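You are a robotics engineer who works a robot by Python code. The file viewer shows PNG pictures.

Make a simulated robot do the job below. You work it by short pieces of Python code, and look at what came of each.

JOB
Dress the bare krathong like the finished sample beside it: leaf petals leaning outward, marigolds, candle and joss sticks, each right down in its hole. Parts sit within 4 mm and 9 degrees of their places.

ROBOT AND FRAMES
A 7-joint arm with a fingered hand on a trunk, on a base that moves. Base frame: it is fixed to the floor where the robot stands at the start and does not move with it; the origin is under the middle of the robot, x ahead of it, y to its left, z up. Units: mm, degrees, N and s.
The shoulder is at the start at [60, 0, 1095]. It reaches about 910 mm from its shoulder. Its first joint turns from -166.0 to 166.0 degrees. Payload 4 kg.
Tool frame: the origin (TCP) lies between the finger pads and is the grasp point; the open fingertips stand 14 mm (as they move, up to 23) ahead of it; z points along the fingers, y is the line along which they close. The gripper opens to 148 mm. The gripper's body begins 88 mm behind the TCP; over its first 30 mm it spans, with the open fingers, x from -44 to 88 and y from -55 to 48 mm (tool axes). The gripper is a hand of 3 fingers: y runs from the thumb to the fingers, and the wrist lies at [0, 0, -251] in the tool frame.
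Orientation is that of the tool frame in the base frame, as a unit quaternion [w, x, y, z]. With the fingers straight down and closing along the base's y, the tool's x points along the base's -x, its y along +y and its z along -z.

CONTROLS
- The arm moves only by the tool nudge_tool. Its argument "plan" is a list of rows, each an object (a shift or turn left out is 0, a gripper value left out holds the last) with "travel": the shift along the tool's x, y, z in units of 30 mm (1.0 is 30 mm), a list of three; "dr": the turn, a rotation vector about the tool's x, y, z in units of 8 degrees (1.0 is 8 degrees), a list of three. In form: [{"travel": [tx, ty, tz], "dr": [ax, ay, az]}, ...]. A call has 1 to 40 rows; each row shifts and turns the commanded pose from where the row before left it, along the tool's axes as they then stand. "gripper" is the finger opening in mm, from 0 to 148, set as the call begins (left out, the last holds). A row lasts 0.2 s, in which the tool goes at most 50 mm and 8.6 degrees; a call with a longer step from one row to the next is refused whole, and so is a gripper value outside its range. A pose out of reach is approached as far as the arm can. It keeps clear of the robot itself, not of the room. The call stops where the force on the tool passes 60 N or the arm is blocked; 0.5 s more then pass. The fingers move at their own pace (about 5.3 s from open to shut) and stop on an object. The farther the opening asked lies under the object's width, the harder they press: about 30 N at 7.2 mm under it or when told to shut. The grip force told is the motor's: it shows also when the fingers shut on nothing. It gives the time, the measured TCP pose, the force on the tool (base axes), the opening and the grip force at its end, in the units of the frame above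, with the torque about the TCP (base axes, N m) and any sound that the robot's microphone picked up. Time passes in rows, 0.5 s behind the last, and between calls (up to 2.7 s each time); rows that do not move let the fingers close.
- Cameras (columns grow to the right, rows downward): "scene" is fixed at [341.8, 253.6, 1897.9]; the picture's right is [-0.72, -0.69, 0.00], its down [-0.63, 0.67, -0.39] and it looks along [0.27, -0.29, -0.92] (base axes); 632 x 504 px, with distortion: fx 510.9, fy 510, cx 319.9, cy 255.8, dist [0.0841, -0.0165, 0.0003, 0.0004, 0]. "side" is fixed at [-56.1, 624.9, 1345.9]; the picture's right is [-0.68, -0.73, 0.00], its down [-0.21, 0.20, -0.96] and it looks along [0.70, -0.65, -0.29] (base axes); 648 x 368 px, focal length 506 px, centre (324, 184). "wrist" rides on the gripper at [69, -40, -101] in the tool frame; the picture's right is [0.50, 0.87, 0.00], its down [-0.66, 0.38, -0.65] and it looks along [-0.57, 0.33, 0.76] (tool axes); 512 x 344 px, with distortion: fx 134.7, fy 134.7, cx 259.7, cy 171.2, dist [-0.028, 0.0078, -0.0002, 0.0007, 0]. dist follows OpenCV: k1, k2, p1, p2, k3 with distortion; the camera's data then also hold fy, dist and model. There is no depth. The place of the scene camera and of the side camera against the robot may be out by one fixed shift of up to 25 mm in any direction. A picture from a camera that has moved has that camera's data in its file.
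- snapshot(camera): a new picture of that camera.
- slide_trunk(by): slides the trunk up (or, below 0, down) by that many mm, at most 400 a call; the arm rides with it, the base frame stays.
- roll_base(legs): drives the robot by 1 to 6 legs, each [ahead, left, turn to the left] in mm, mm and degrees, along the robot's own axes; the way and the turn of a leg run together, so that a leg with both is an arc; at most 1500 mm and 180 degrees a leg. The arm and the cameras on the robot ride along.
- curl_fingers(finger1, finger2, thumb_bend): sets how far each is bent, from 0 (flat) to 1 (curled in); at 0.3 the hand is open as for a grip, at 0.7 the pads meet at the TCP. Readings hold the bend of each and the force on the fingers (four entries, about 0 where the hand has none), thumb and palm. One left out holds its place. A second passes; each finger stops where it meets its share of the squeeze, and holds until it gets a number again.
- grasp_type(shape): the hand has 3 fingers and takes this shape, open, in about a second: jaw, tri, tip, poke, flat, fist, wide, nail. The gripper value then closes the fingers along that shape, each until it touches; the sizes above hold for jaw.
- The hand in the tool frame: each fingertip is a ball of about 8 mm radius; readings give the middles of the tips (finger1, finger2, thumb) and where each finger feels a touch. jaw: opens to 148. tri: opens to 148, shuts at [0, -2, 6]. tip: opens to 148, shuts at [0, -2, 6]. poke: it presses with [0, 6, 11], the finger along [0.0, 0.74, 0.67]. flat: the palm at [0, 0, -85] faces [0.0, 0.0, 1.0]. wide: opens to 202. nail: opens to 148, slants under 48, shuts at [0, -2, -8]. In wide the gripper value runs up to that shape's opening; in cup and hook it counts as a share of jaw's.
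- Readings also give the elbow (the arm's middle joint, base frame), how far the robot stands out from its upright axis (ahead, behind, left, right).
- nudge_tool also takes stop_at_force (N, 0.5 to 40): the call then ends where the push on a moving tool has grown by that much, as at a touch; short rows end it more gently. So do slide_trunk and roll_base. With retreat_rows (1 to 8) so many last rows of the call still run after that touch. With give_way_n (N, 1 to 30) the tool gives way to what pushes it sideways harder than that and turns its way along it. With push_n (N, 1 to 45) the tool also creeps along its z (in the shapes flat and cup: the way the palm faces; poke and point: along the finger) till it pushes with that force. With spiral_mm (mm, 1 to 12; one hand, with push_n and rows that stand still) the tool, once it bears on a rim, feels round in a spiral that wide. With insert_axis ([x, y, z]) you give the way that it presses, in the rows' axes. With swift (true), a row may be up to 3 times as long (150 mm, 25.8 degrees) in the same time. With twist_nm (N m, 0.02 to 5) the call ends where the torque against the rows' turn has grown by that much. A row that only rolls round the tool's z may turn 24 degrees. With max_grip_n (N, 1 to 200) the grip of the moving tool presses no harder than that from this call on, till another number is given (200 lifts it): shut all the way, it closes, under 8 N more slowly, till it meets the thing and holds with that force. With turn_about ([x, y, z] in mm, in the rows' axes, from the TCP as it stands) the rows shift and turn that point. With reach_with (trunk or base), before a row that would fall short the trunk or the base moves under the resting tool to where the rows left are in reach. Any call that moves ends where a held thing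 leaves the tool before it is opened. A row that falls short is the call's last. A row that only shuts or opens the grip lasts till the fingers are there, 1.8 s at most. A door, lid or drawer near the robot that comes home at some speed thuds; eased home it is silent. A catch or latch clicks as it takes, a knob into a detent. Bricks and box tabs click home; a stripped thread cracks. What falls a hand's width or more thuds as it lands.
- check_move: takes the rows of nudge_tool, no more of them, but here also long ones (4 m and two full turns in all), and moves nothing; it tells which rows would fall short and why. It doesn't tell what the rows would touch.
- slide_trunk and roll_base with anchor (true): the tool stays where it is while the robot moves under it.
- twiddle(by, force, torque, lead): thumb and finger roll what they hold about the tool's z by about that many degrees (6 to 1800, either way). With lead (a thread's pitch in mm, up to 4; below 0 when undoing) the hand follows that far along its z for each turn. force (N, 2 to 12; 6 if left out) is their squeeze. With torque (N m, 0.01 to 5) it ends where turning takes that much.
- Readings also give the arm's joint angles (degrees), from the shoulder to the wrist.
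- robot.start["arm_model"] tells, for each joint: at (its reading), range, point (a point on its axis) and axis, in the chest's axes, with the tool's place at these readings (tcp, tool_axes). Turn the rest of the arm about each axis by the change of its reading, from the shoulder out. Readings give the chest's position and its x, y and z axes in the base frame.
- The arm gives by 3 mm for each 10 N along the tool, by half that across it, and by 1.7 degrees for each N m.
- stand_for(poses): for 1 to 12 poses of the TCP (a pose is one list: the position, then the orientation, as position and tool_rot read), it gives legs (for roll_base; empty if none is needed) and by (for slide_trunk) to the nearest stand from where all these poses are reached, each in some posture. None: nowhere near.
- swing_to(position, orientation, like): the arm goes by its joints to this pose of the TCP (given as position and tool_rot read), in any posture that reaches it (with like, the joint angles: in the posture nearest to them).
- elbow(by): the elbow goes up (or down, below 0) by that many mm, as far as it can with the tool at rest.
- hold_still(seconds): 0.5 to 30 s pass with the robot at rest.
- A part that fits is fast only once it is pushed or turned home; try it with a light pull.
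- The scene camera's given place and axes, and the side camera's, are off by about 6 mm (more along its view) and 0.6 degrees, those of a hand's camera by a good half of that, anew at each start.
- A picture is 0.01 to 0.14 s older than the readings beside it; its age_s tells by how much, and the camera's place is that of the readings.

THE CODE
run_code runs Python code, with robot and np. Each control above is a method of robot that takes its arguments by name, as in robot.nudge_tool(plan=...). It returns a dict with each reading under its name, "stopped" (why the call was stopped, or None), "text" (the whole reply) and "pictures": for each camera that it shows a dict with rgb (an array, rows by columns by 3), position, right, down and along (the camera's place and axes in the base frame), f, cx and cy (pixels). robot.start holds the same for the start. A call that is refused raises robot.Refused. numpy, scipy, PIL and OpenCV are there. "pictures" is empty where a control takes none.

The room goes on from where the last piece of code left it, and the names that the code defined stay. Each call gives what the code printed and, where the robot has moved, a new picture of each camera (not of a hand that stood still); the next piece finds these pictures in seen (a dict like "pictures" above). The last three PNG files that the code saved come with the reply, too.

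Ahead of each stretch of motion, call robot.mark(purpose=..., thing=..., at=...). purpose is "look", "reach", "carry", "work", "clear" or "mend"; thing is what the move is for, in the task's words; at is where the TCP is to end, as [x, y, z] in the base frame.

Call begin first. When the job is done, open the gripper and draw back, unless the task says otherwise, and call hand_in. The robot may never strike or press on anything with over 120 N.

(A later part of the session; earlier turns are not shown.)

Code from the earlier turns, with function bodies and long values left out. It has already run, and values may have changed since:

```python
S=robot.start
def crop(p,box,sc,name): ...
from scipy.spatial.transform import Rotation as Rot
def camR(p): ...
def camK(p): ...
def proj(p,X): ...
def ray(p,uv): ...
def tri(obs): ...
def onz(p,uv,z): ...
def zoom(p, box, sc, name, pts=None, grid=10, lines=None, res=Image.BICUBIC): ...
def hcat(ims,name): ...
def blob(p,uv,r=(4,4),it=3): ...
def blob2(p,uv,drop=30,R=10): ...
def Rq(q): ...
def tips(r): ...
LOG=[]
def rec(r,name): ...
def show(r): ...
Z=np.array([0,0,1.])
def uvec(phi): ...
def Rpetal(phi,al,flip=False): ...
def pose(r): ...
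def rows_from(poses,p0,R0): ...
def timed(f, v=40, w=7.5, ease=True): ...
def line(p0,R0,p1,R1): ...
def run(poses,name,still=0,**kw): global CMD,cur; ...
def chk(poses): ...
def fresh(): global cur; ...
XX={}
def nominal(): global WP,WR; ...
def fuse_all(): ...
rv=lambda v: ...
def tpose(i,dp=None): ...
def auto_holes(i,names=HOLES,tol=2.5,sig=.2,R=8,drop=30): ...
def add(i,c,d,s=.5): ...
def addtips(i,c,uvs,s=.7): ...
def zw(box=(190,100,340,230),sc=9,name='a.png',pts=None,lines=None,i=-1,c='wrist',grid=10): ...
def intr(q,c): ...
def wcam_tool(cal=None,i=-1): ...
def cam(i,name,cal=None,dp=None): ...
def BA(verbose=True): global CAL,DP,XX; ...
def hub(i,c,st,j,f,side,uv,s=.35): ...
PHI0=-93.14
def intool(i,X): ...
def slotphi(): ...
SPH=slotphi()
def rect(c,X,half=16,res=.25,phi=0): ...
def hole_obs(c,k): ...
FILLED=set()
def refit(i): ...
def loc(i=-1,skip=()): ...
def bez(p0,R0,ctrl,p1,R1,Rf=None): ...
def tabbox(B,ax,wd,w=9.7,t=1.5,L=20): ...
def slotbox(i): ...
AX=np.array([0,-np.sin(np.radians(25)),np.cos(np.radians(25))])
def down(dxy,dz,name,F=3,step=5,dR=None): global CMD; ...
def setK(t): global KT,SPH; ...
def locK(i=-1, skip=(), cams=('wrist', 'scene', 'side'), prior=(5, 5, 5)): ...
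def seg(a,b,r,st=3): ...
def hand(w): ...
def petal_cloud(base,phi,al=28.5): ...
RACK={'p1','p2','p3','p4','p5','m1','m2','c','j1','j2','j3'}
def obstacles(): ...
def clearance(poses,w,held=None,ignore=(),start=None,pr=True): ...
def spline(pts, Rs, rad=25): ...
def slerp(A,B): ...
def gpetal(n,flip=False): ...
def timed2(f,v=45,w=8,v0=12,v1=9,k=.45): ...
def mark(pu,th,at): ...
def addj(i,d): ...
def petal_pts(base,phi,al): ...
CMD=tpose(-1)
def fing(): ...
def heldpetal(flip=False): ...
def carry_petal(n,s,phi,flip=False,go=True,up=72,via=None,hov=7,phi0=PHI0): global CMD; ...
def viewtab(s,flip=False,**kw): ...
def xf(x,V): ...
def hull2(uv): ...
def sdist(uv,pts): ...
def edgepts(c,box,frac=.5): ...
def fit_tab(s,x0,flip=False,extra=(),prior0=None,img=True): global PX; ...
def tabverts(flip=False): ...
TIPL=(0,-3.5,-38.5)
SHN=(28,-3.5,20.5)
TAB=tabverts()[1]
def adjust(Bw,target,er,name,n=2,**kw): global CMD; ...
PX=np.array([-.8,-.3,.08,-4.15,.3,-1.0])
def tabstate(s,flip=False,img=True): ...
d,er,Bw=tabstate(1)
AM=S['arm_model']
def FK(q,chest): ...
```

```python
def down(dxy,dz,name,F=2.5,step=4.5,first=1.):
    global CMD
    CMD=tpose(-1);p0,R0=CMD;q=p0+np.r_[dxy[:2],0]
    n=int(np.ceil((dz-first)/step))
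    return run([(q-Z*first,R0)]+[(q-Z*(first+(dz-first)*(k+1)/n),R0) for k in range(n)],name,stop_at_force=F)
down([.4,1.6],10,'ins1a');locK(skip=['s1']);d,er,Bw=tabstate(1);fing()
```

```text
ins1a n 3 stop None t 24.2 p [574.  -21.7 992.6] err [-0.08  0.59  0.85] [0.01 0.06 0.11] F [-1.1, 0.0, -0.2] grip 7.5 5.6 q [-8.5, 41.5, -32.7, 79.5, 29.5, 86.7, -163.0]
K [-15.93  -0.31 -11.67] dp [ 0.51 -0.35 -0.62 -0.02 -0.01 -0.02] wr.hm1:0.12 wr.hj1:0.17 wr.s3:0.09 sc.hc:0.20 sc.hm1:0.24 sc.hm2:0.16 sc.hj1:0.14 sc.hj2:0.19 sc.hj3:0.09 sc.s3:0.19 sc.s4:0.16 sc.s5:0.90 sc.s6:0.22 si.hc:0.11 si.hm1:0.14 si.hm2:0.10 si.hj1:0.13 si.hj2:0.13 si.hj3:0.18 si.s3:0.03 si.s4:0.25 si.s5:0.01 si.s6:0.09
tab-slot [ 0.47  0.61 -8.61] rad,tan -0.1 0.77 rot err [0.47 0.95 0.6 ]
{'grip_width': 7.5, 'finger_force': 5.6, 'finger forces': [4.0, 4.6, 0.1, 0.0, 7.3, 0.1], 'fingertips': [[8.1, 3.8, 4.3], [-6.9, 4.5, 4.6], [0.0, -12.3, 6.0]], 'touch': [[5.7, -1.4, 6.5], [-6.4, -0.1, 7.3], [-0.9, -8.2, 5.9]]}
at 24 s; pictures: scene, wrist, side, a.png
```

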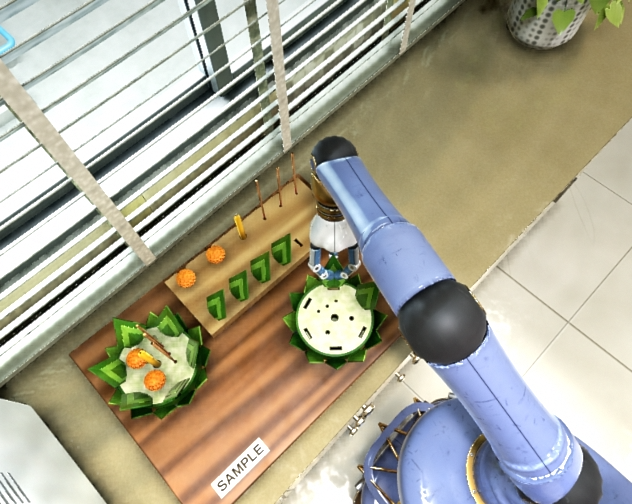

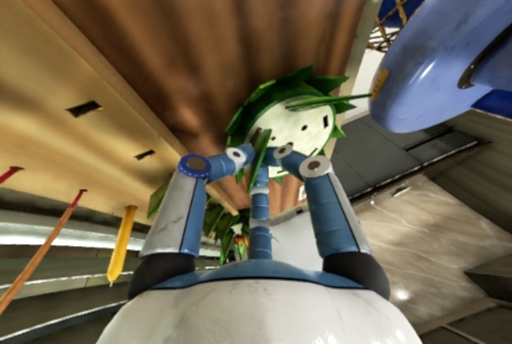

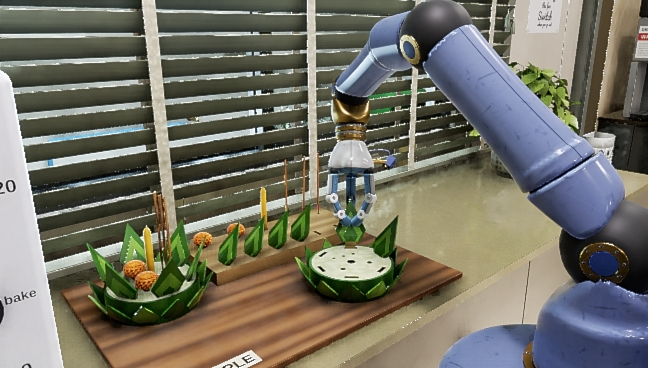

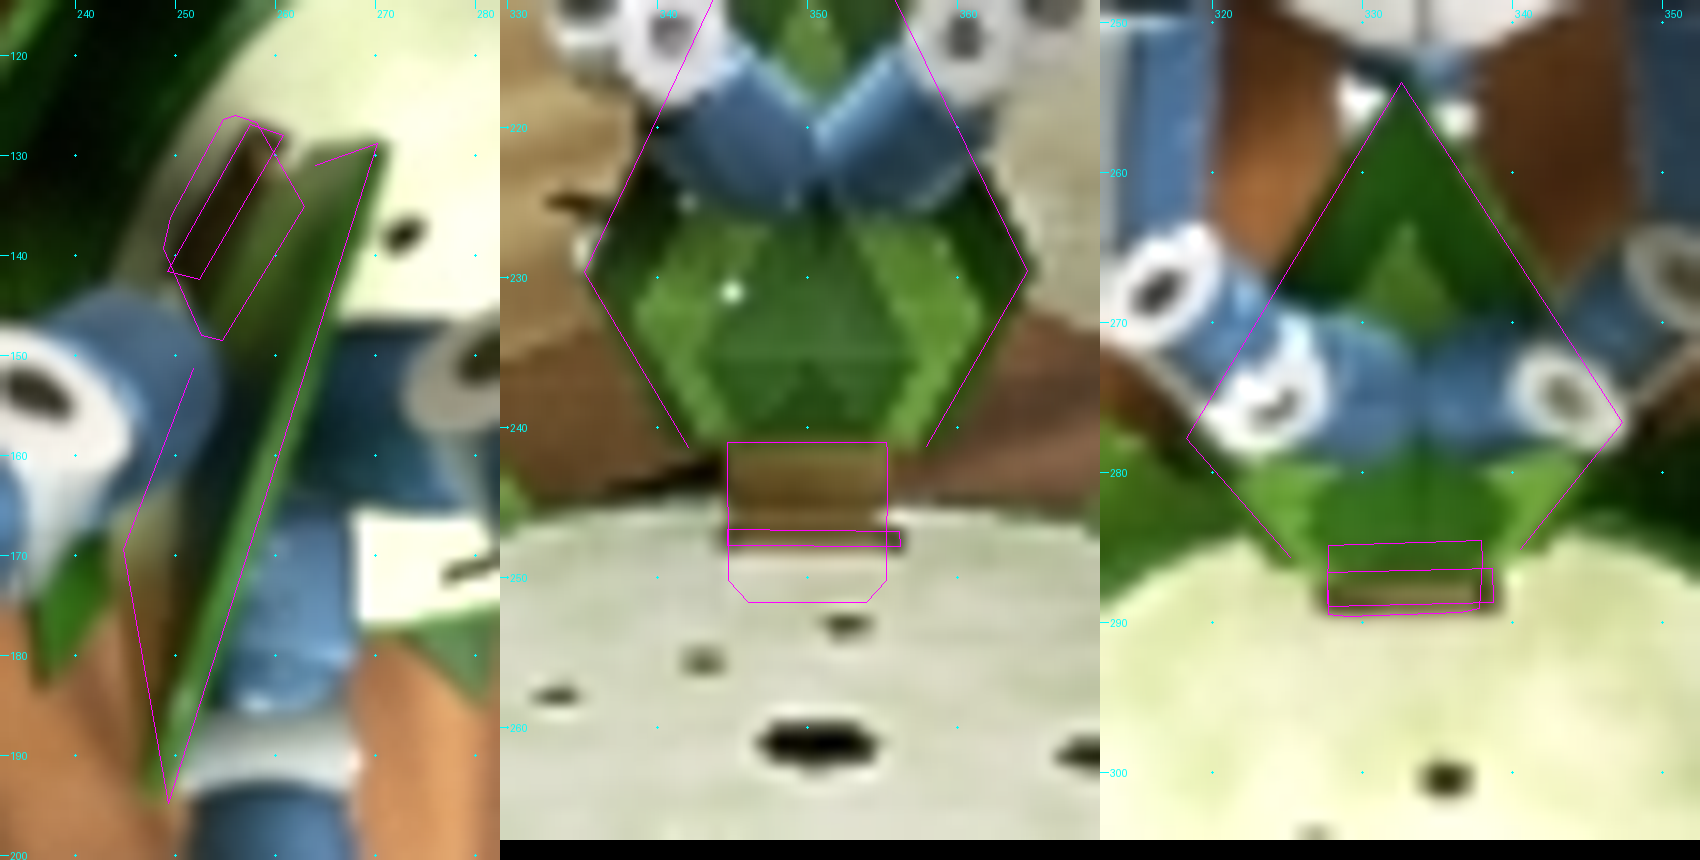

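```python
down([-.3,-.3],10.8,'ins1b',first=4);locK(skip=['s1']);d,er,Bw=tabstate(1,img=False)
mark('clear','leaf petal',CMD[0]-CMD[1][:,2]*60)
run([],'open1',still=1,gripper=30);FILLED.add('s1');locK()
def seat(s,name='a.png'):
    Ls=[petal_pts(XX['s%d'%s],SPH[s],28.3)];ims=[];B=XX['s%d'%s]+Z*35+uvec(SPH[s])*18
    for c,hw,hh,sc in(('wrist',35,50,8),('side',25,33,12),('scene',25,33,12)):
        u,v=proj(cam(-1,c),B)[0].round().astype(int);ims.append(zw((u-hw,v-hh,u+hw,v+hh),sc,None,c=c,pts=[],lines=Ls))
    hcat(ims,name)
seat(1)
```

```text
ins1b n 3 stop None t 25.2 p [574.5 -22.7 980.7] err [-0.04 -1.02 -0.03] [-0.02  0.09  0.06] F [-0.8, 0.5, -0.7] grip 7.5 5.6 q [-8.1, 42.2, -32.3, 80.3, 29.7, 85.3, -163.5]
K [-15.91  -0.38 -11.71] dp [ 0.41  0.18  0.1   0.01  0.01 -0.02] wr.hm1:0.19 wr.s3:0.13 sc.hc:0.16 sc.hm1:0.26 sc.hm2:0.13 sc.hj1:0.14 sc.hj2:0.21 sc.hj3:0.09 sc.s3:0.29 sc.s4:0.16 sc.s5:0.80 sc.s6:0.22 si.hc:0.11 si.hm1:0.12 si.hm2:0.11 si.hj1:0.11 si.hj2:0.14 si.hj3:0.16 si.s3:0.03 si.s4:0.22 si.s5:0.02 si.s6:0.12
tab-slot [  0.18  -0.48 -19.82] rad,tan 0.47 -0.21 rot err [0.53 0.97 0.63]
open1 n 1 stop None t 26.9 p [574.5 -22.9 980.9] err [-0.04 -1.22  0.17] [ 0.   -0.03 -0.01] F [-0.1, 0.0, 0.3] grip 29.1 0.0 q [-8.1, 42.2, -32.3, 80.3, 29.7, 85.2, -163.5]
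K [-15.92  -0.35 -11.76] dp [0.43 0.03 0.12 0.02 0.   0.  ] wr.hm1:0.15 wr.hj3:0.17 wr.s3:0.11 wr.s5:0.16 sc.hc:0.17 sc.hm1:0.23 sc.hm2:0.13 sc.hj1:0.13 sc.hj2:0.20 sc.hj3:0.09 sc.s3:0.28 sc.s4:0.20 sc.s5:0.84 sc.s6:0.26 si.hc:0.11 si.hm1:0.12 si.hm2:0.09 si.hj1:0.11 si.hj2:0.16 si.hj3:0.18 si.s3:0.05 si.s4:0.22 si.s5:0.03 si.s6:0.13
at 27 s; pictures: scene, wrist, side, a.png
```

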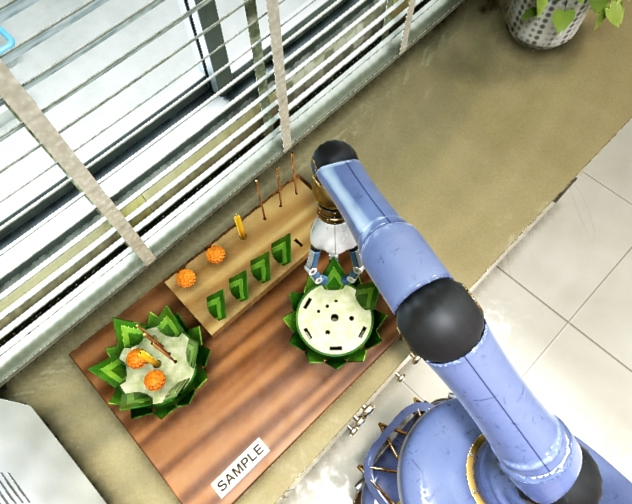

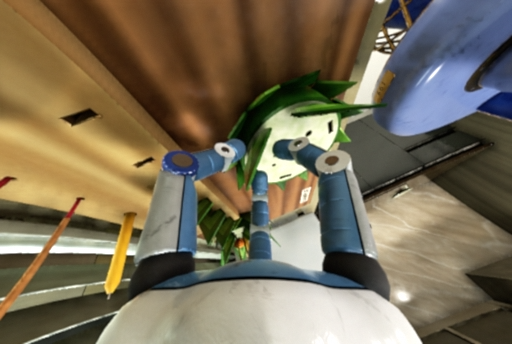

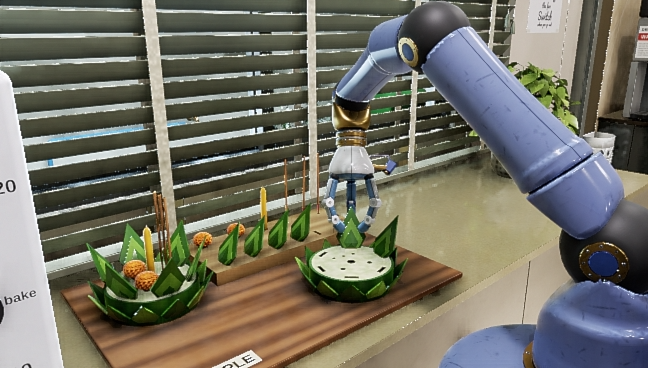

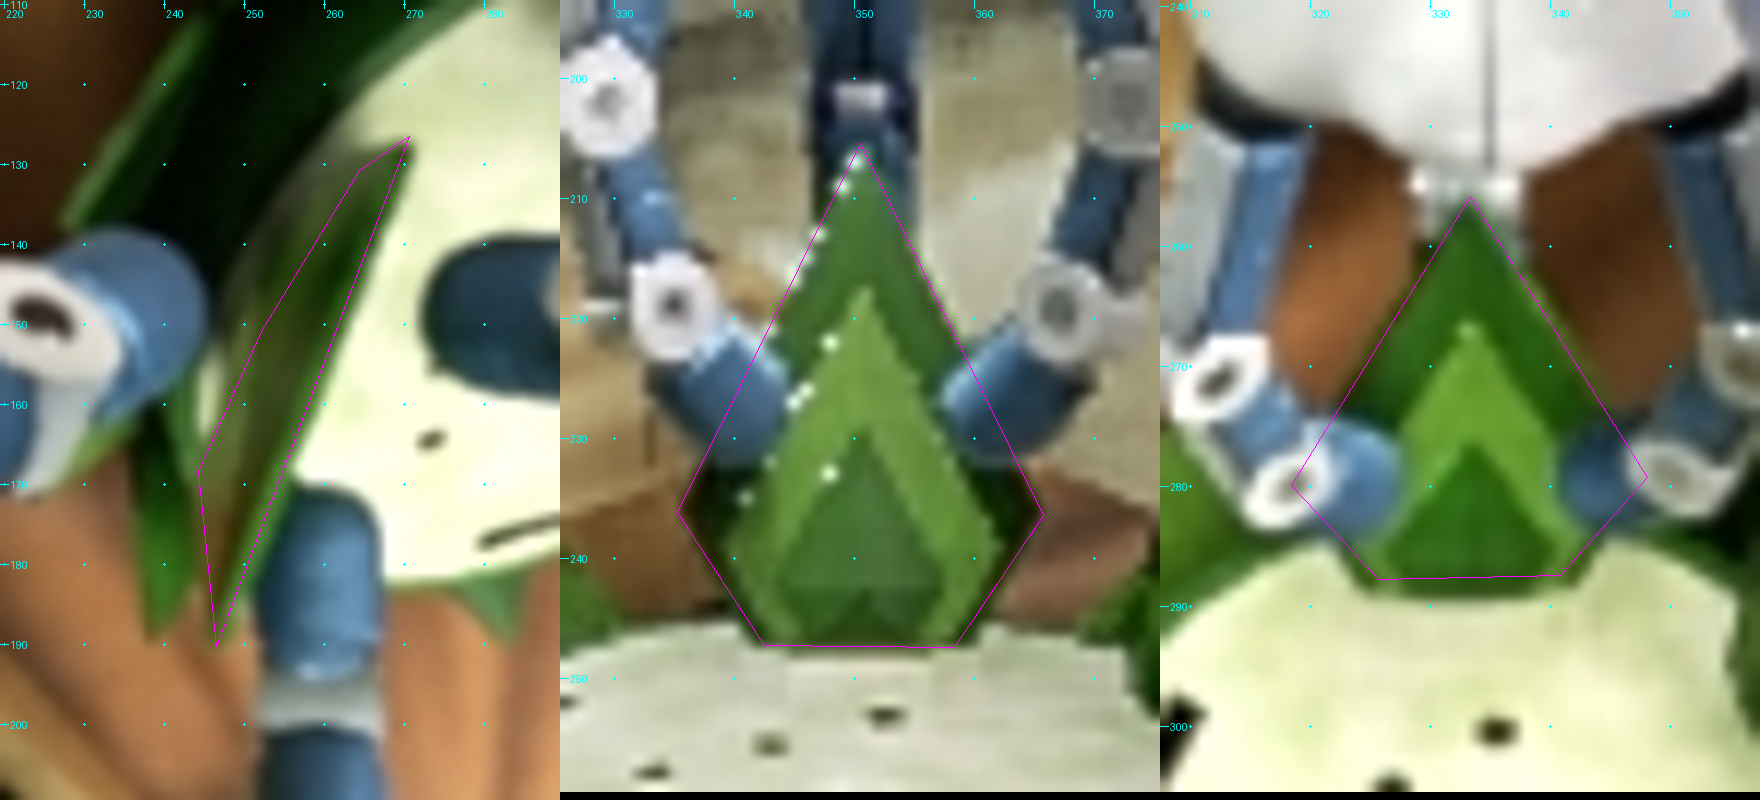

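```python
def sync(g=.3):
    global CMD
    p,R=tpose(-1);CMD=(CMD[0]+g*(p-CMD[0]),slerp(CMD[1],R)(g))
p,R=tpose(-1);CMD=(p-[.6,-.6,-.3],R)
def to_petal(s,n,flip0=False,flip=False,go=True,phi_from=None,yaw=None,lift=0,w=30):
    p0,R0=CMD;ph=SPH[s] if phi_from is None else phi_from
    q=p0-Rpetal(ph,28)[:,2]*60;g,Rg=gpetal(n,flip);pre=g-Rg[:,2]*70
    if yaw is None: Rf=slerp(R0,Rg)
    else: Rf=yawtilt(R0,Rg,yaw)
    f=spline([q,(q+pre)/2+Z*lift,pre,g],[lambda t:Rf(t/2),lambda t:Rf(.5+t/2),Rg],[60,14])
    p1=timed2(line(p0,R0,q,R0),v0=10,v1=25);p2=timed2(f,v0=25,v1=7)
    clearance(p1,w);clearance(p2,w,start=p1[-1])
    if not go: chk(p1+p2);return
    mark('clear','leaf petal',q);run(p1,'back%d'%s)
    mark('reach','leaf petal',g);run(p2,'at%d'%n);locK();sync();atpetal(n)
def yawtilt(R0,R1,yaw):
    # tool axis swings directly while the hand rolls by about `yaw` round the vertical
    def split(R):
        z=R[:,2];a=np.cross(-Z,z);t=a/max(np.linalg.norm(a),1e-9)*np.degrees(np.arccos(-z[2]));Y=rv(t).T@R
        return t,np.degrees(np.arctan2(Y[1,1],Y[0,1]))-90
    (t0,y0),(t1,y1)=split(R0),split(R1);dy=yaw+((y1-y0-yaw+180)%360-180)
    return lambda s:rv(t0+(t1-t0)*s)@rv([0,0,y0+dy*s])@np.diag([-1,1,-1.])
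def atpetal(n):
    B=XX['pt%d'%n]+XX['rs6']-XX['pt6'];print(intool(-1,[B,XX['pt%d'%n]]))
    zw((210,110,310,210),8,'a.png',lines=[petal_pts(B,PHI0,28.3)])
to_petal(1,4,go=False,lift=5)
```

```text
clear 3 {'s1': (6.6, 2), 's2': (22.7, 0), 'kr': (12.6, 0)}
clear 11 {'p4': (4.9, 10), 'p3': (25.0, 10), 's1': (13.9, 1), 'rack': (14.4, 10)}
every row is in reach
fingertips at the last pose, as now bent (base frame): [[672.0, 12.0, 965.0], [711.0, 11.0, 965.0], [690.0, -19.0, 949.0]]
at 27 s; pictures: scene, wrist, side
```

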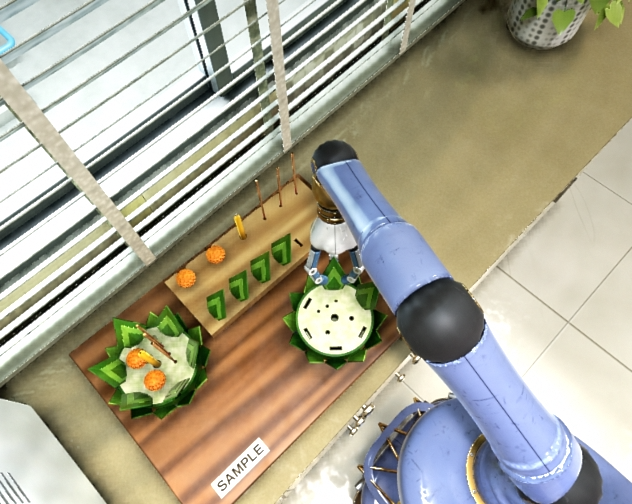

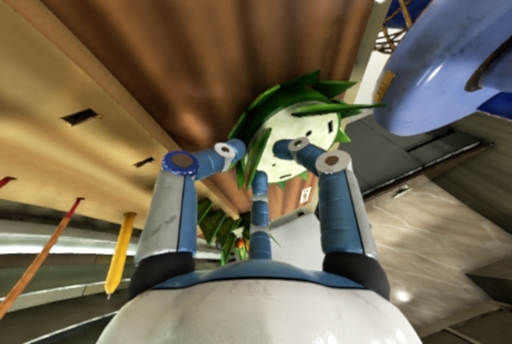

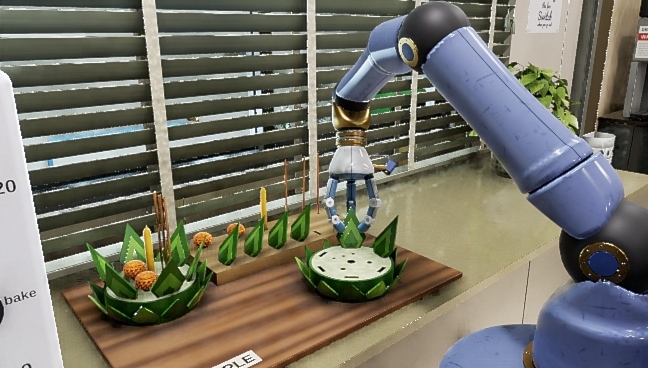

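```python
def gpetal(n,flip=False):
    R=Rpetal(PHI0,28.3,flip);return XX['pt%d'%n]+R@np.array([-.3,3.4,37.5]),R
CHEST=np.array([54.8,24.3,1094.8])
def fuse_all():
    wp,wr=WP0n,WR0n
    for e in LOG:
        if 'fp' in e: continue
        p,R=pose(e);w=e['pictures']['wrist'];R2=camR(w).T@wr
        Rm=Rot.from_matrix(np.array([R,R2])).mean().as_matrix()
        fk=FK(e['joint angles'],np.array(e['chest position']))[0]-[.75,.1,-.3]
        e['fp']=((p+w['position']-Rm@wp)*.35+fk*.3,Rm)
WP0n,WR0n=nominal()
to_petal(1,4,lift=5)
```

```text
clear 3 {'s1': (6.6, 2), 's2': (22.7, 0), 'kr': (12.6, 0)}
clear 11 {'p4': (5.1, 10), 'p3': (24.7, 10), 's1': (13.9, 1), 'rack': (14.5, 10)}
back1 n 3 stop None t 28.0 p [ 593.6  -42.6 1034.9] err [-0.27 -0.2   0.99] [-0.14  0.01  0.01] F [0.2, 0.2, 0.2] grip 29.4 0.1 q [-4.9, 43.4, -33.6, 67.9, 29.6, 95.9, -161.9]
at4 n 11 stop None t 30.6 p [691.1  -0.9 962.3] err [-0.66 -0.69 -1.74] [ 0.08 -0.02 -0.06] F [0.4, 1.0, 0.6] grip 29.4 0.0 q [-2.4, 53.2, -32.1, 65.4, 52.7, 82.4, -122.3]
K [-15.89  -0.35 -11.7 ] dp [-0.15 -0.02  0.04  0.    0.01  0.01] wr.s6:0.01 sc.hc:0.15 sc.hm1:0.26 sc.hm2:0.13 sc.hj1:0.17 sc.hj2:0.22 sc.hj3:0.10 sc.s3:0.20 sc.s4:0.18 sc.s5:0.86 sc.s6:0.24 si.hc:0.11 si.hm1:0.13 si.hm2:0.09 si.hj1:0.12 si.hj2:0.17 si.hj3:0.14 si.s3:0.03 si.s4:0.21 si.s5:0.03 si.s6:0.13
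[[  0.69  -2.07  41.01]
 [ -0.39  -2.02 -38.76]]
at 31 s; pictures: scene, wrist, side, a.png
```

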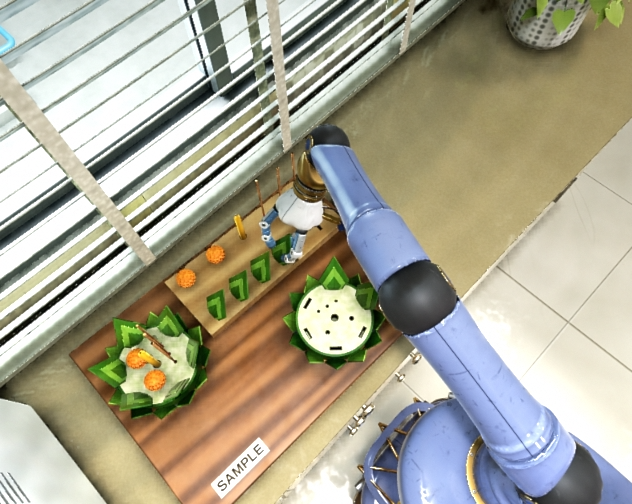

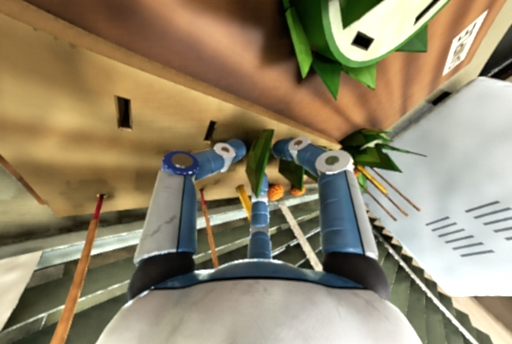

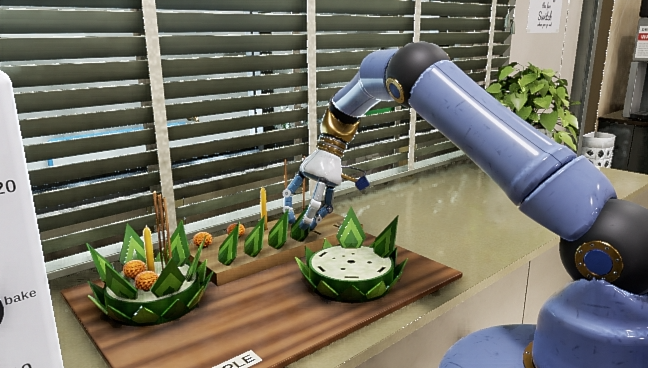

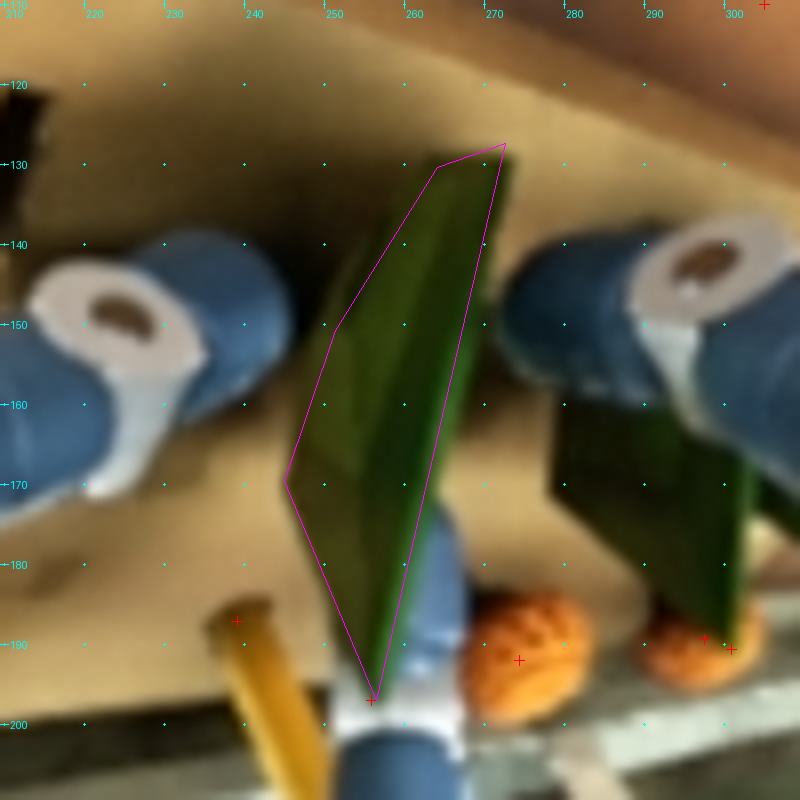

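```python
def pinch(n,F=7,want=(0,-3.4,42.3),tol=.9):
    global PX0
    B=XX['pt%d'%n]+XX['rs6']-XX['pt6'];e=intool(-1,B)-want
    if np.abs(e[:2]).max()>tol: run([(CMD[0]+CMD[1]@e*.8,CMD[1])],'ctr%d'%n,gripper=0,max_grip_n=F)
    run([],'shut%d'%n,still=1,gripper=0,max_grip_n=F);fing();locK();sync(.15);atpetal(n)
    PX0=np.r_[intool(-1,B)-[.6,-3.5,42.5],0,0,0];PX0[1]*=.3
pinch(4)
def carry_petal(n,s,phi,flip=False,go=True,up=72,via=None,hov=9,phi0=PHI0,upb=None,tv=.5,unlean=0,ta=0):
    global CMD
    RACK.discard('p%d'%n);p0,R0=CMD
    R1=Rpetal(phi,25,flip);h=XX['s%d'%s]+Z*hov-R1@xf(PX0,tabverts(flip)[1])
    E=Rot.from_matrix(Rpetal(phi0,28.3,flip).T@R0).as_rotvec()
    Rf=lambda t:Rpetal(phi0+(phi-phi0)*t,28.3-3.3*t-unlean*np.sin(np.pi*t),flip)@Rot.from_rotvec(E*(1-t)).as_matrix()
    a=p0+Z*up+uvec(PHI0)*up*.045;b=np.r_[h[:2],max(h[2]+30,p0[2]+(upb or up))]
    if via is None: f=spline([p0,a,b,h],[R0,Rf,R1],[30,18])
    else: f=spline([p0,a,(a+b)/2+via,b,h],[R0,lambda t:Rf(t*tv),lambda t:Rf(tv+t*(1-tv)),R1],[30,60,18])
    path=timed2(f,v0=8,v1=6)
    clearance(path,1,heldpetal(flip),ignore=['rack'])
    if not go: return path
    mark('carry','leaf petal',h-Z*(hov+19.5))
    for k in range(0,len(path),40): run(path[k:k+40],'hov%d'%s)
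    locK(skip=['s%d'%s]);fing()
for via in(None,[0,30,0],[0,45,0]): pa=carry_petal(4,3,SPH[3],go=False,via=via)
chk(pa+[(pa[-1][0]-Z*30,pa[-1][1])])
```

```text
ctr4 n 1 stop None t 31.2 p [691.2  -0.4 965.4] err [ 0.18 -0.49  0.47] [-0.17  0.06  0.09] F [-0.1, -0.6, 0.8] grip 15.8 0.0 q [-2.4, 53.1, -32.1, 65.2, 52.6, 82.6, -122.0]
shut4 n 1 stop None t 32.0 p [691.1  -0.6 965.2] err [ 0.08 -0.69  0.27] [-0.17  0.06  0.09] F [-1.0, -0.2, 0.0] grip 8.1 6.7 q [-2.4, 53.1, -32.1, 65.2, 52.6, 82.6, -122.0]
{'grip_width': 8.1, 'finger_force': 6.7, 'finger forces': [4.7, 4.3, 0.0, 0.0, 8.3, 0.0], 'fingertips': [[7.5, 5.9, 4.5], [-8.3, 5.7, 4.9], [0.6, -10.7, 6.2]], 'touch': [[6.3, 0.9, 4.0], [-6.5, 0.9, 4.1], [-0.3, -5.1, 6.1]]}
K [-15.9   -0.34 -11.7 ] dp [-0.06 -0.06 -0.05 -0.   -0.    0.01] wr.s6:0.01 sc.hc:0.15 sc.hm1:0.26 sc.hm2:0.14 sc.hj1:0.17 sc.hj2:0.21 sc.hj3:0.09 sc.s3:0.21 sc.s4:0.18 sc.s5:0.84 sc.s6:0.23 si.hc:0.10 si.hm1:0.12 si.hm2:0.09 si.hj1:0.13 si.hj2:0.15 si.hj3:0.13 si.s3:0.03 si.s4:0.22 si.s5:0.02 si.s6:0.13
[[  0.83  -3.01  43.53]
 [ -0.2   -3.06 -36.24]]
clear 16 {'p3': (16.3, 3), 's1': (17.2, 7), 's2': (28.4, 15), 'kr': (9.7, 15)}
clear 16 {'p3': (13.0, 3), 's1': (29.5, 6), 's2': (28.4, 15), 'kr': (9.7, 15)}
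clear 16 {'p3': (10.8, 3), 's2': (28.4, 15), 'kr': (9.7, 15)}
every row is in reach
fingertips at the last pose, as now bent (base frame): [[454.0, 21.0, 980.0], [458.0, 6.0, 980.0], [442.0, 10.0, 971.0]]
at 32 s; pictures: scene, wrist, side, a.png
```

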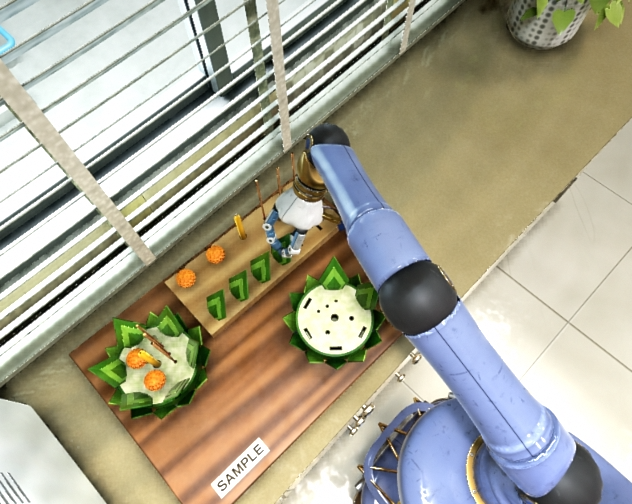

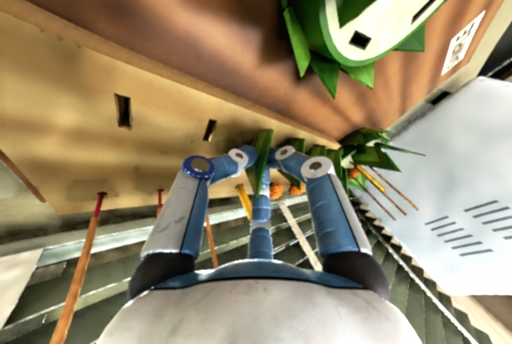

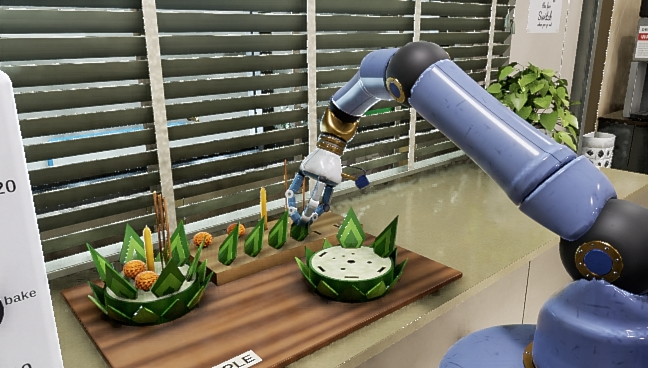

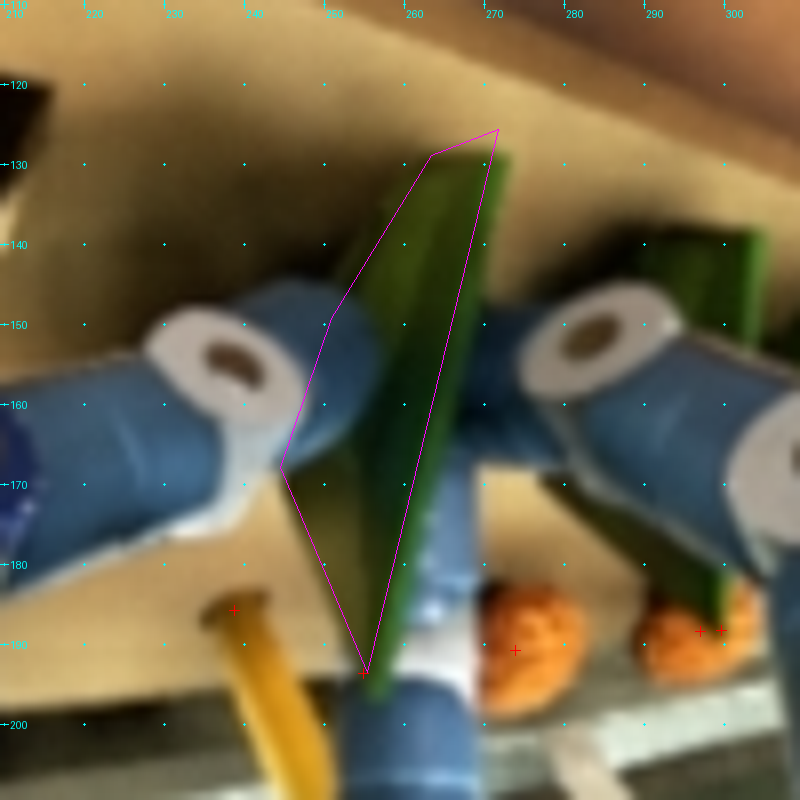

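```python
PX0=np.array([-.3,.8,-.8,0,0,0])
carry_petal(4,3,SPH[3],via=[0,20,0])
d,er,Bw=fit_tab(3,PX0,prior0=PX0)
```

```text
clear 16 {'p3': (14.4, 3), 's1': (25.6, 6), 's2': (27.7, 15), 'kr': (7.8, 15)}
hov3 n 16 stop None t 35.7 p [ 448.4   12.1 1007.2] err [-0.79 -0.58 -1.04] [ 0.06 -0.03 -0.01] F [-0.6, 0.7, -0.3] grip 7.9 7.4 q [-30.3, -13.1, -35.9, 144.1, 3.0, 23.0, -23.8]
K [-15.94  -0.35 -11.62] dp [ 0.21  0.26  0.48  0.02 -0.03 -0.04] wr.hc:0.12 wr.hm2:0.10 wr.hj3:0.19 wr.s4:0.21 wr.s5:0.05 wr.s6:0.16 sc.hc:0.17 sc.hm1:0.28 sc.hm2:0.17 sc.hj1:0.17 sc.hj2:0.19 sc.hj3:0.07 sc.s4:0.13 sc.s5:0.91 sc.s6:0.18 si.hc:0.12 si.hm1:0.11 si.hm2:0.11 si.hj1:0.12 si.hj2:0.22 si.hj3:0.15 si.s4:0.22 si.s5:0.03 si.s6:0.10
{'grip_width': 7.9, 'finger_force': 7.4, 'finger forces': [4.7, 4.2, 0.1, 0.1, 8.7, 0.1], 'fingertips': [[7.3, 5.1, 5.3], [-9.0, 4.4, 5.5], [0.7, -12.1, 5.9]], 'touch': [[6.1, -0.2, 4.8], [-8.0, -0.6, 4.5], [-0.7, -7.4, 5.8]]}
x [-0.06  0.89 -0.63 -2.22  0.87 -2.11] n 132 rms 0.21 tab-slot [ 1.04  0.97 10.01] rad,tan -1.25 -0.67 rot err [ 0.5  -2.3   2.13]
at 36 s; pictures: scene, wrist, side, a.png
```

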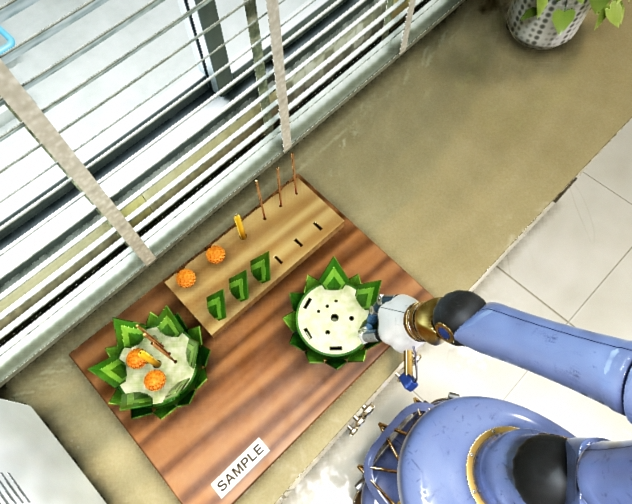

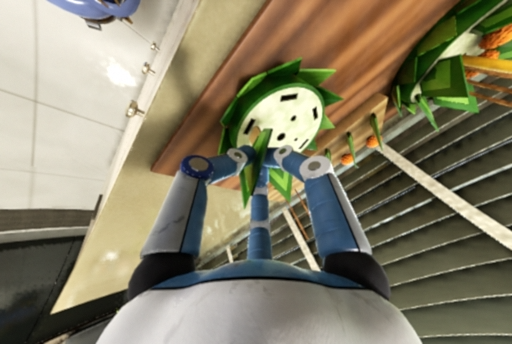

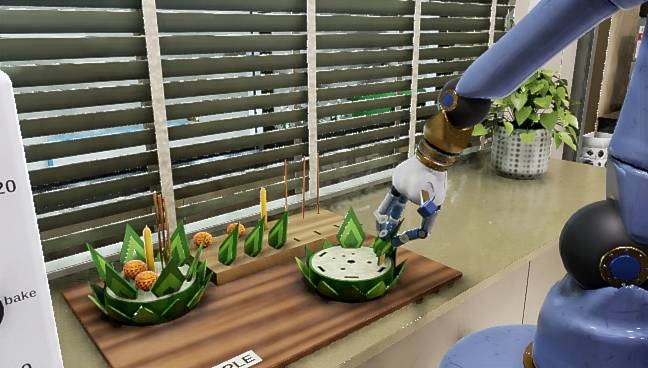

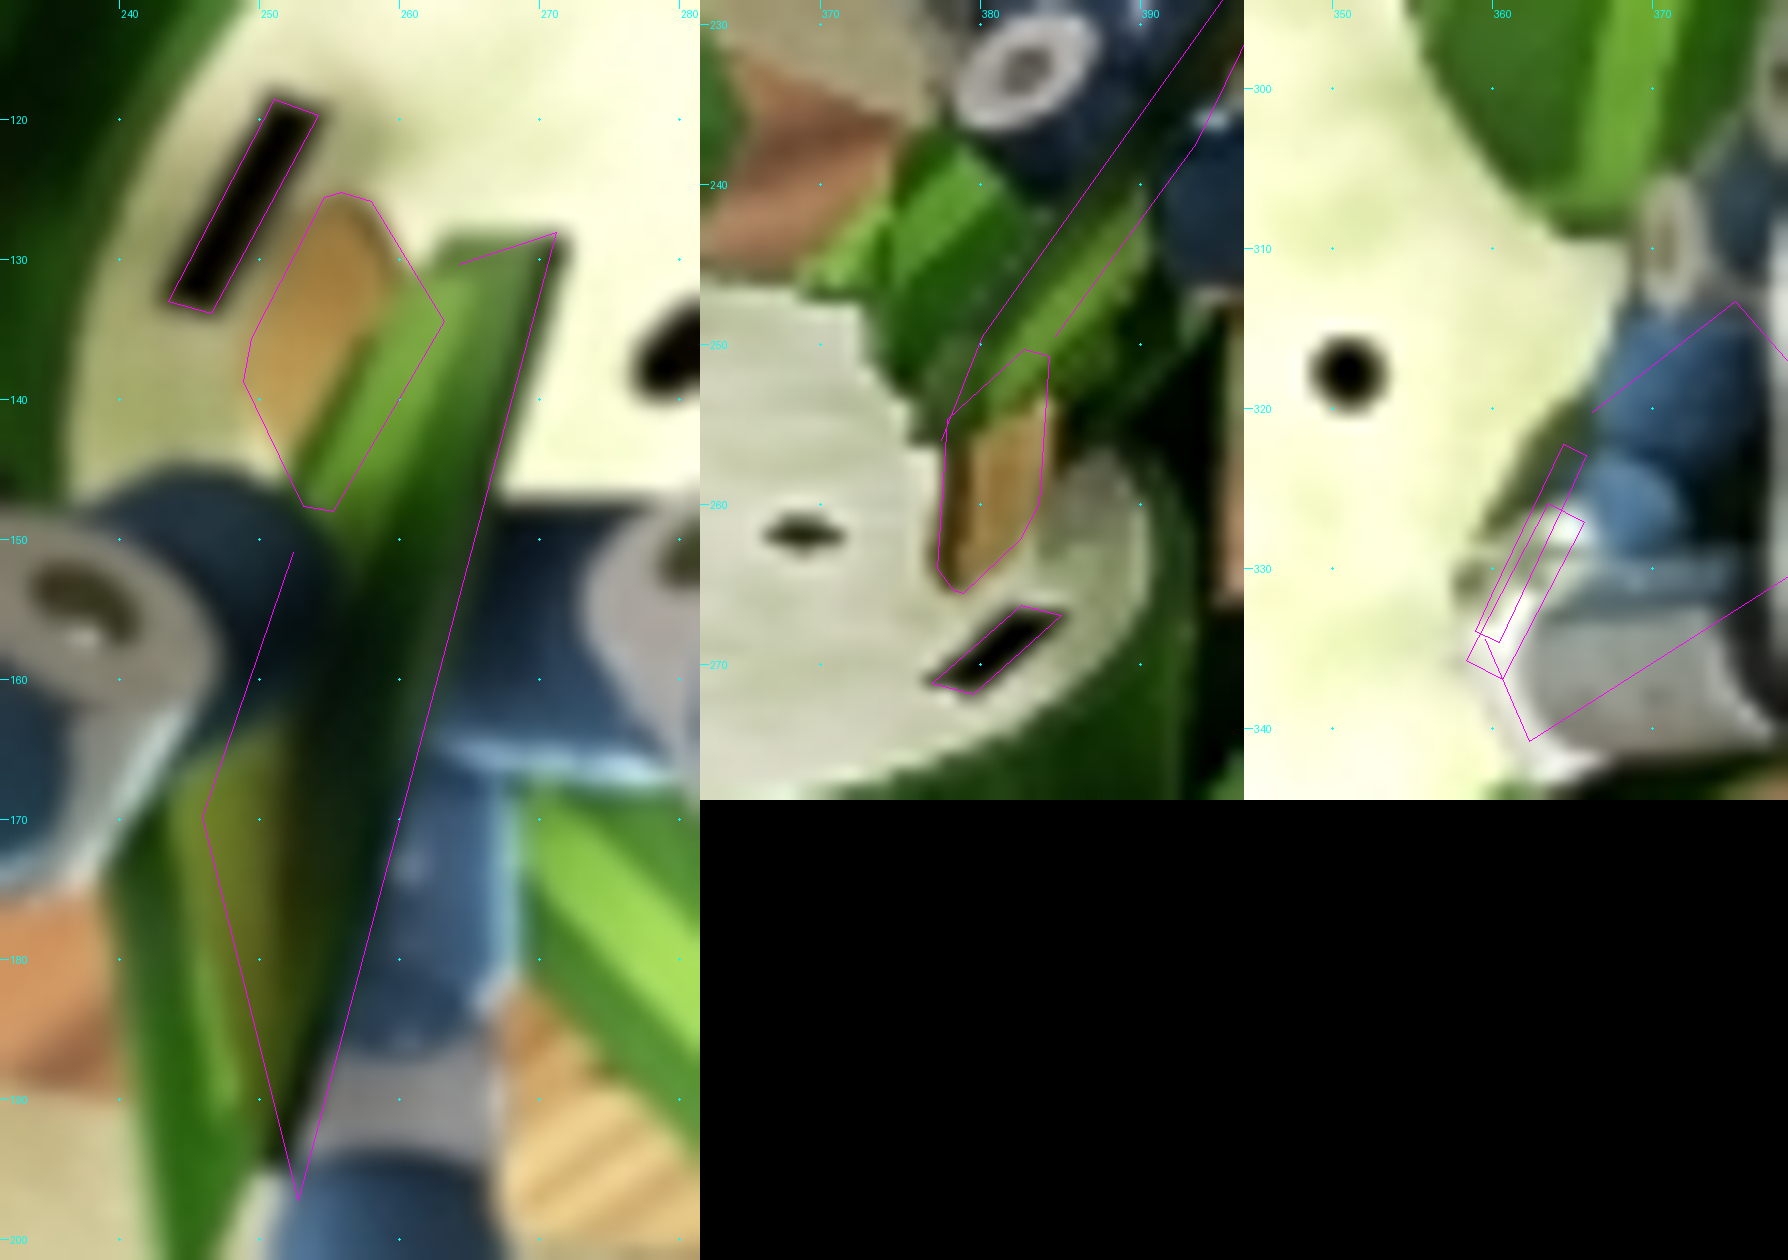

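```python
d,er,Bw=fit_tab(3,PX,prior0=PX0,extra=[('wrist',TIPL,(251,195.3),.6),('wrist',SHN,(271.2,128.2),.8)])
def adjust(Bw,target,er,name,n=2,rho=.35,**kw):
    # shift the command by what is missing; part of the present lag is expected to vanish
    p,R=tpose(-1);D=rv(-np.array(er,float));p1=np.array(target)+D@(p-Bw)
    lag=p-CMD[0];f=line(*CMD,p1-(1-rho)*lag,D@CMD[1])
    return run([f((k+1)/n) for k in range(n)],name,**kw)
sync()
adjust(Bw,XX['s3']+Z*2.5,er*.6,'adj3');locK(skip=['s3']);d,er,Bw=tabstate(3)
```

```text
x [-0.16  0.35 -0.08 -3.    0.68 -1.76] n 131 rms 0.22 tab-slot [1.56 0.88 9.53] rad,tan -1.73 -0.45 rot err [ 0.68 -3.06  1.73]
adj3 n 2 stop None t 36.5 p [ 446.9   13.8 1002.6] err [-1.99  1.54  0.59] [-0.37 -0.06  0.  ] F [-0.2, -0.1, -0.1] grip 7.9 7.1 q [-29.6, -11.1, -34.4, 143.3, 2.4, 23.9, -21.3]
K [-15.91  -0.38 -11.61] dp [ 0.04  0.62 -0.01  0.02  0.01 -0.02] wr.hc:0.05 wr.hm2:0.03 wr.hj3:0.20 wr.s4:0.15 wr.s5:0.13 wr.s6:0.16 sc.hc:0.15 sc.hm1:0.29 sc.hm2:0.16 sc.hj1:0.18 sc.hj2:0.21 sc.hj3:0.08 sc.s4:0.12 sc.s5:0.91 sc.s6:0.18 si.hc:0.12 si.hm1:0.11 si.hm2:0.12 si.hj1:0.12 si.hj2:0.21 si.hj3:0.15 si.s4:0.20 si.s5:0.04 si.s6:0.11
tab-slot [-0.84  1.41  2.78] rad,tan 0.45 -1.57 rot err [-0.08 -1.17  0.71]
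at 36 s; pictures: scene, wrist, side, a.png
```

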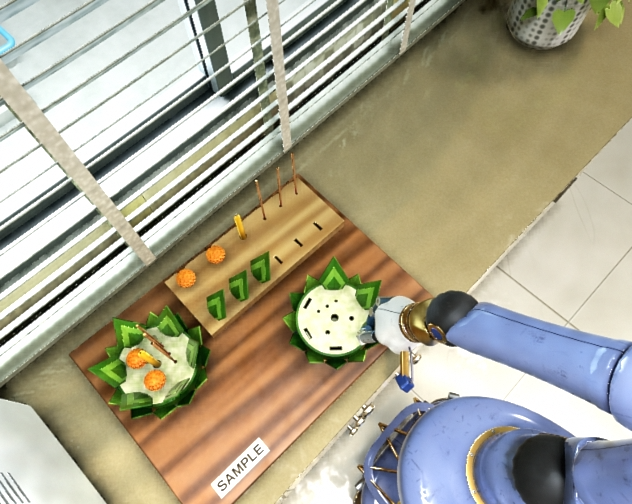

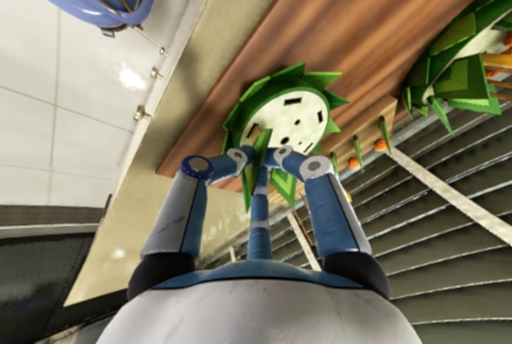

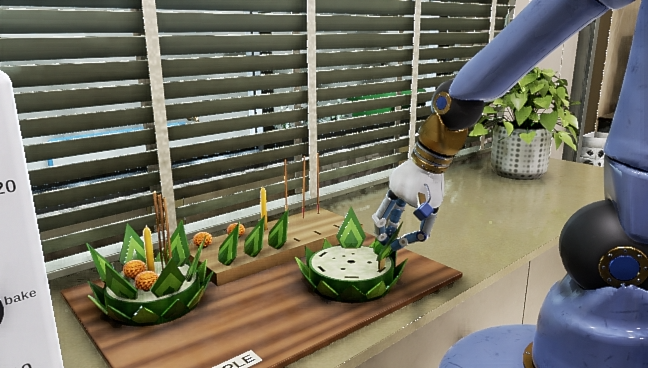

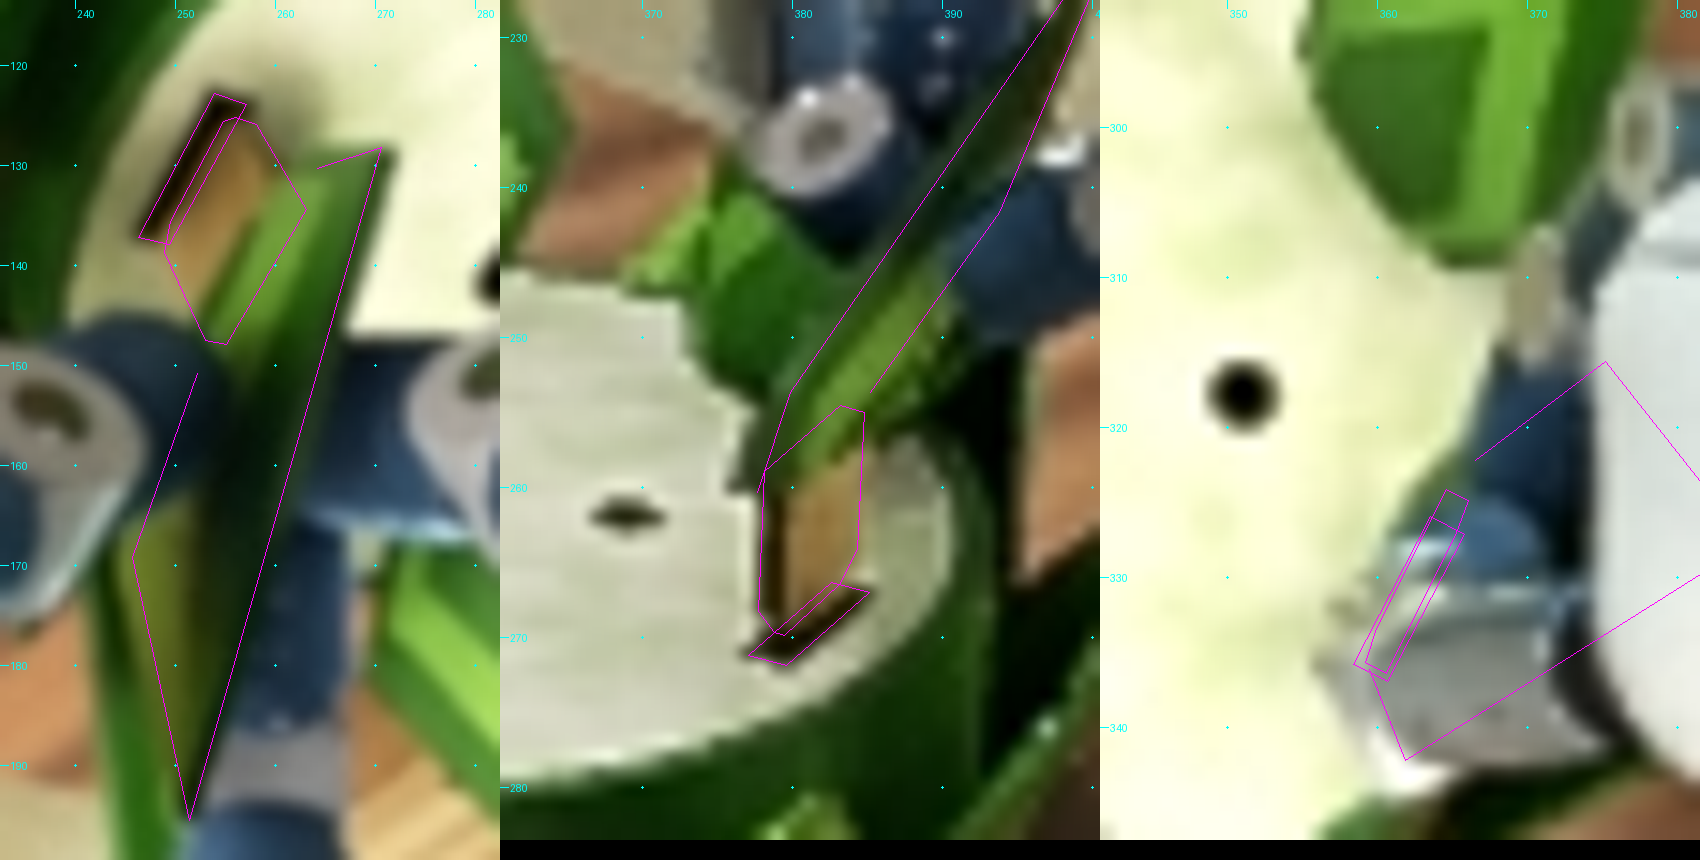

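```python
def down(dxy,dz,name,F=2.5,step=4.5,first=1.5):
    p0,R0=CMD;q=p0+np.r_[dxy[:2],0]
    n=int(np.ceil((dz-first)/step))
    return run([(q-Z*first,R0)]+[(q-Z*(first+(dz-first)*(k+1)/n),R0) for k in range(n)],name,stop_at_force=F)
down([.1,-.7],10.5,'ins3a');locK(skip=['s3']);d,er,Bw=tabstate(3);fing()
```

```text
ins3a n 3 stop None t 37.5 p [449.6  11.5 991.6] err [ 0.61 -0.06  0.09] [-0.26 -0.14 -0.05] F [0.8, 0.2, -0.3] grip 7.9 7.0 q [-31.4, -9.3, -37.2, 144.1, 5.6, 21.5, -25.2]
K [-15.94  -0.35 -11.69] dp [ 0.13  0.35  0.11  0.02 -0.01 -0.01] wr.hm2:0.06 wr.hj3:0.03 wr.s4:0.08 wr.s5:0.10 sc.hc:0.16 sc.hm1:0.26 sc.hm2:0.16 sc.hj1:0.15 sc.hj2:0.21 sc.hj3:0.07 sc.s4:0.17 sc.s5:0.85 sc.s6:0.21 si.hc:0.12 si.hm1:0.11 si.hm2:0.10 si.hj1:0.12 si.hj2:0.21 si.hj3:0.16 si.s4:0.21 si.s5:0.01 si.s6:0.13
tab-slot [ 0.59 -0.86 -7.73] rad,tan -0.35 0.98 rot err [-0.03 -1.26  0.86]
{'grip_width': 7.9, 'finger_force': 7.0, 'finger forces': [4.8, 4.1, 0.0, 0.1, 8.7, 0.0], 'fingertips': [[7.3, 5.1, 5.3], [-9.0, 4.4, 5.5], [0.7, -12.1, 5.9]], 'touch': [[7.2, -1.2, 5.4], [-8.2, -0.8, 5.1], [-0.5, -7.0, 6.0]]}
at 38 s; pictures: scene, wrist, side, a.png
```

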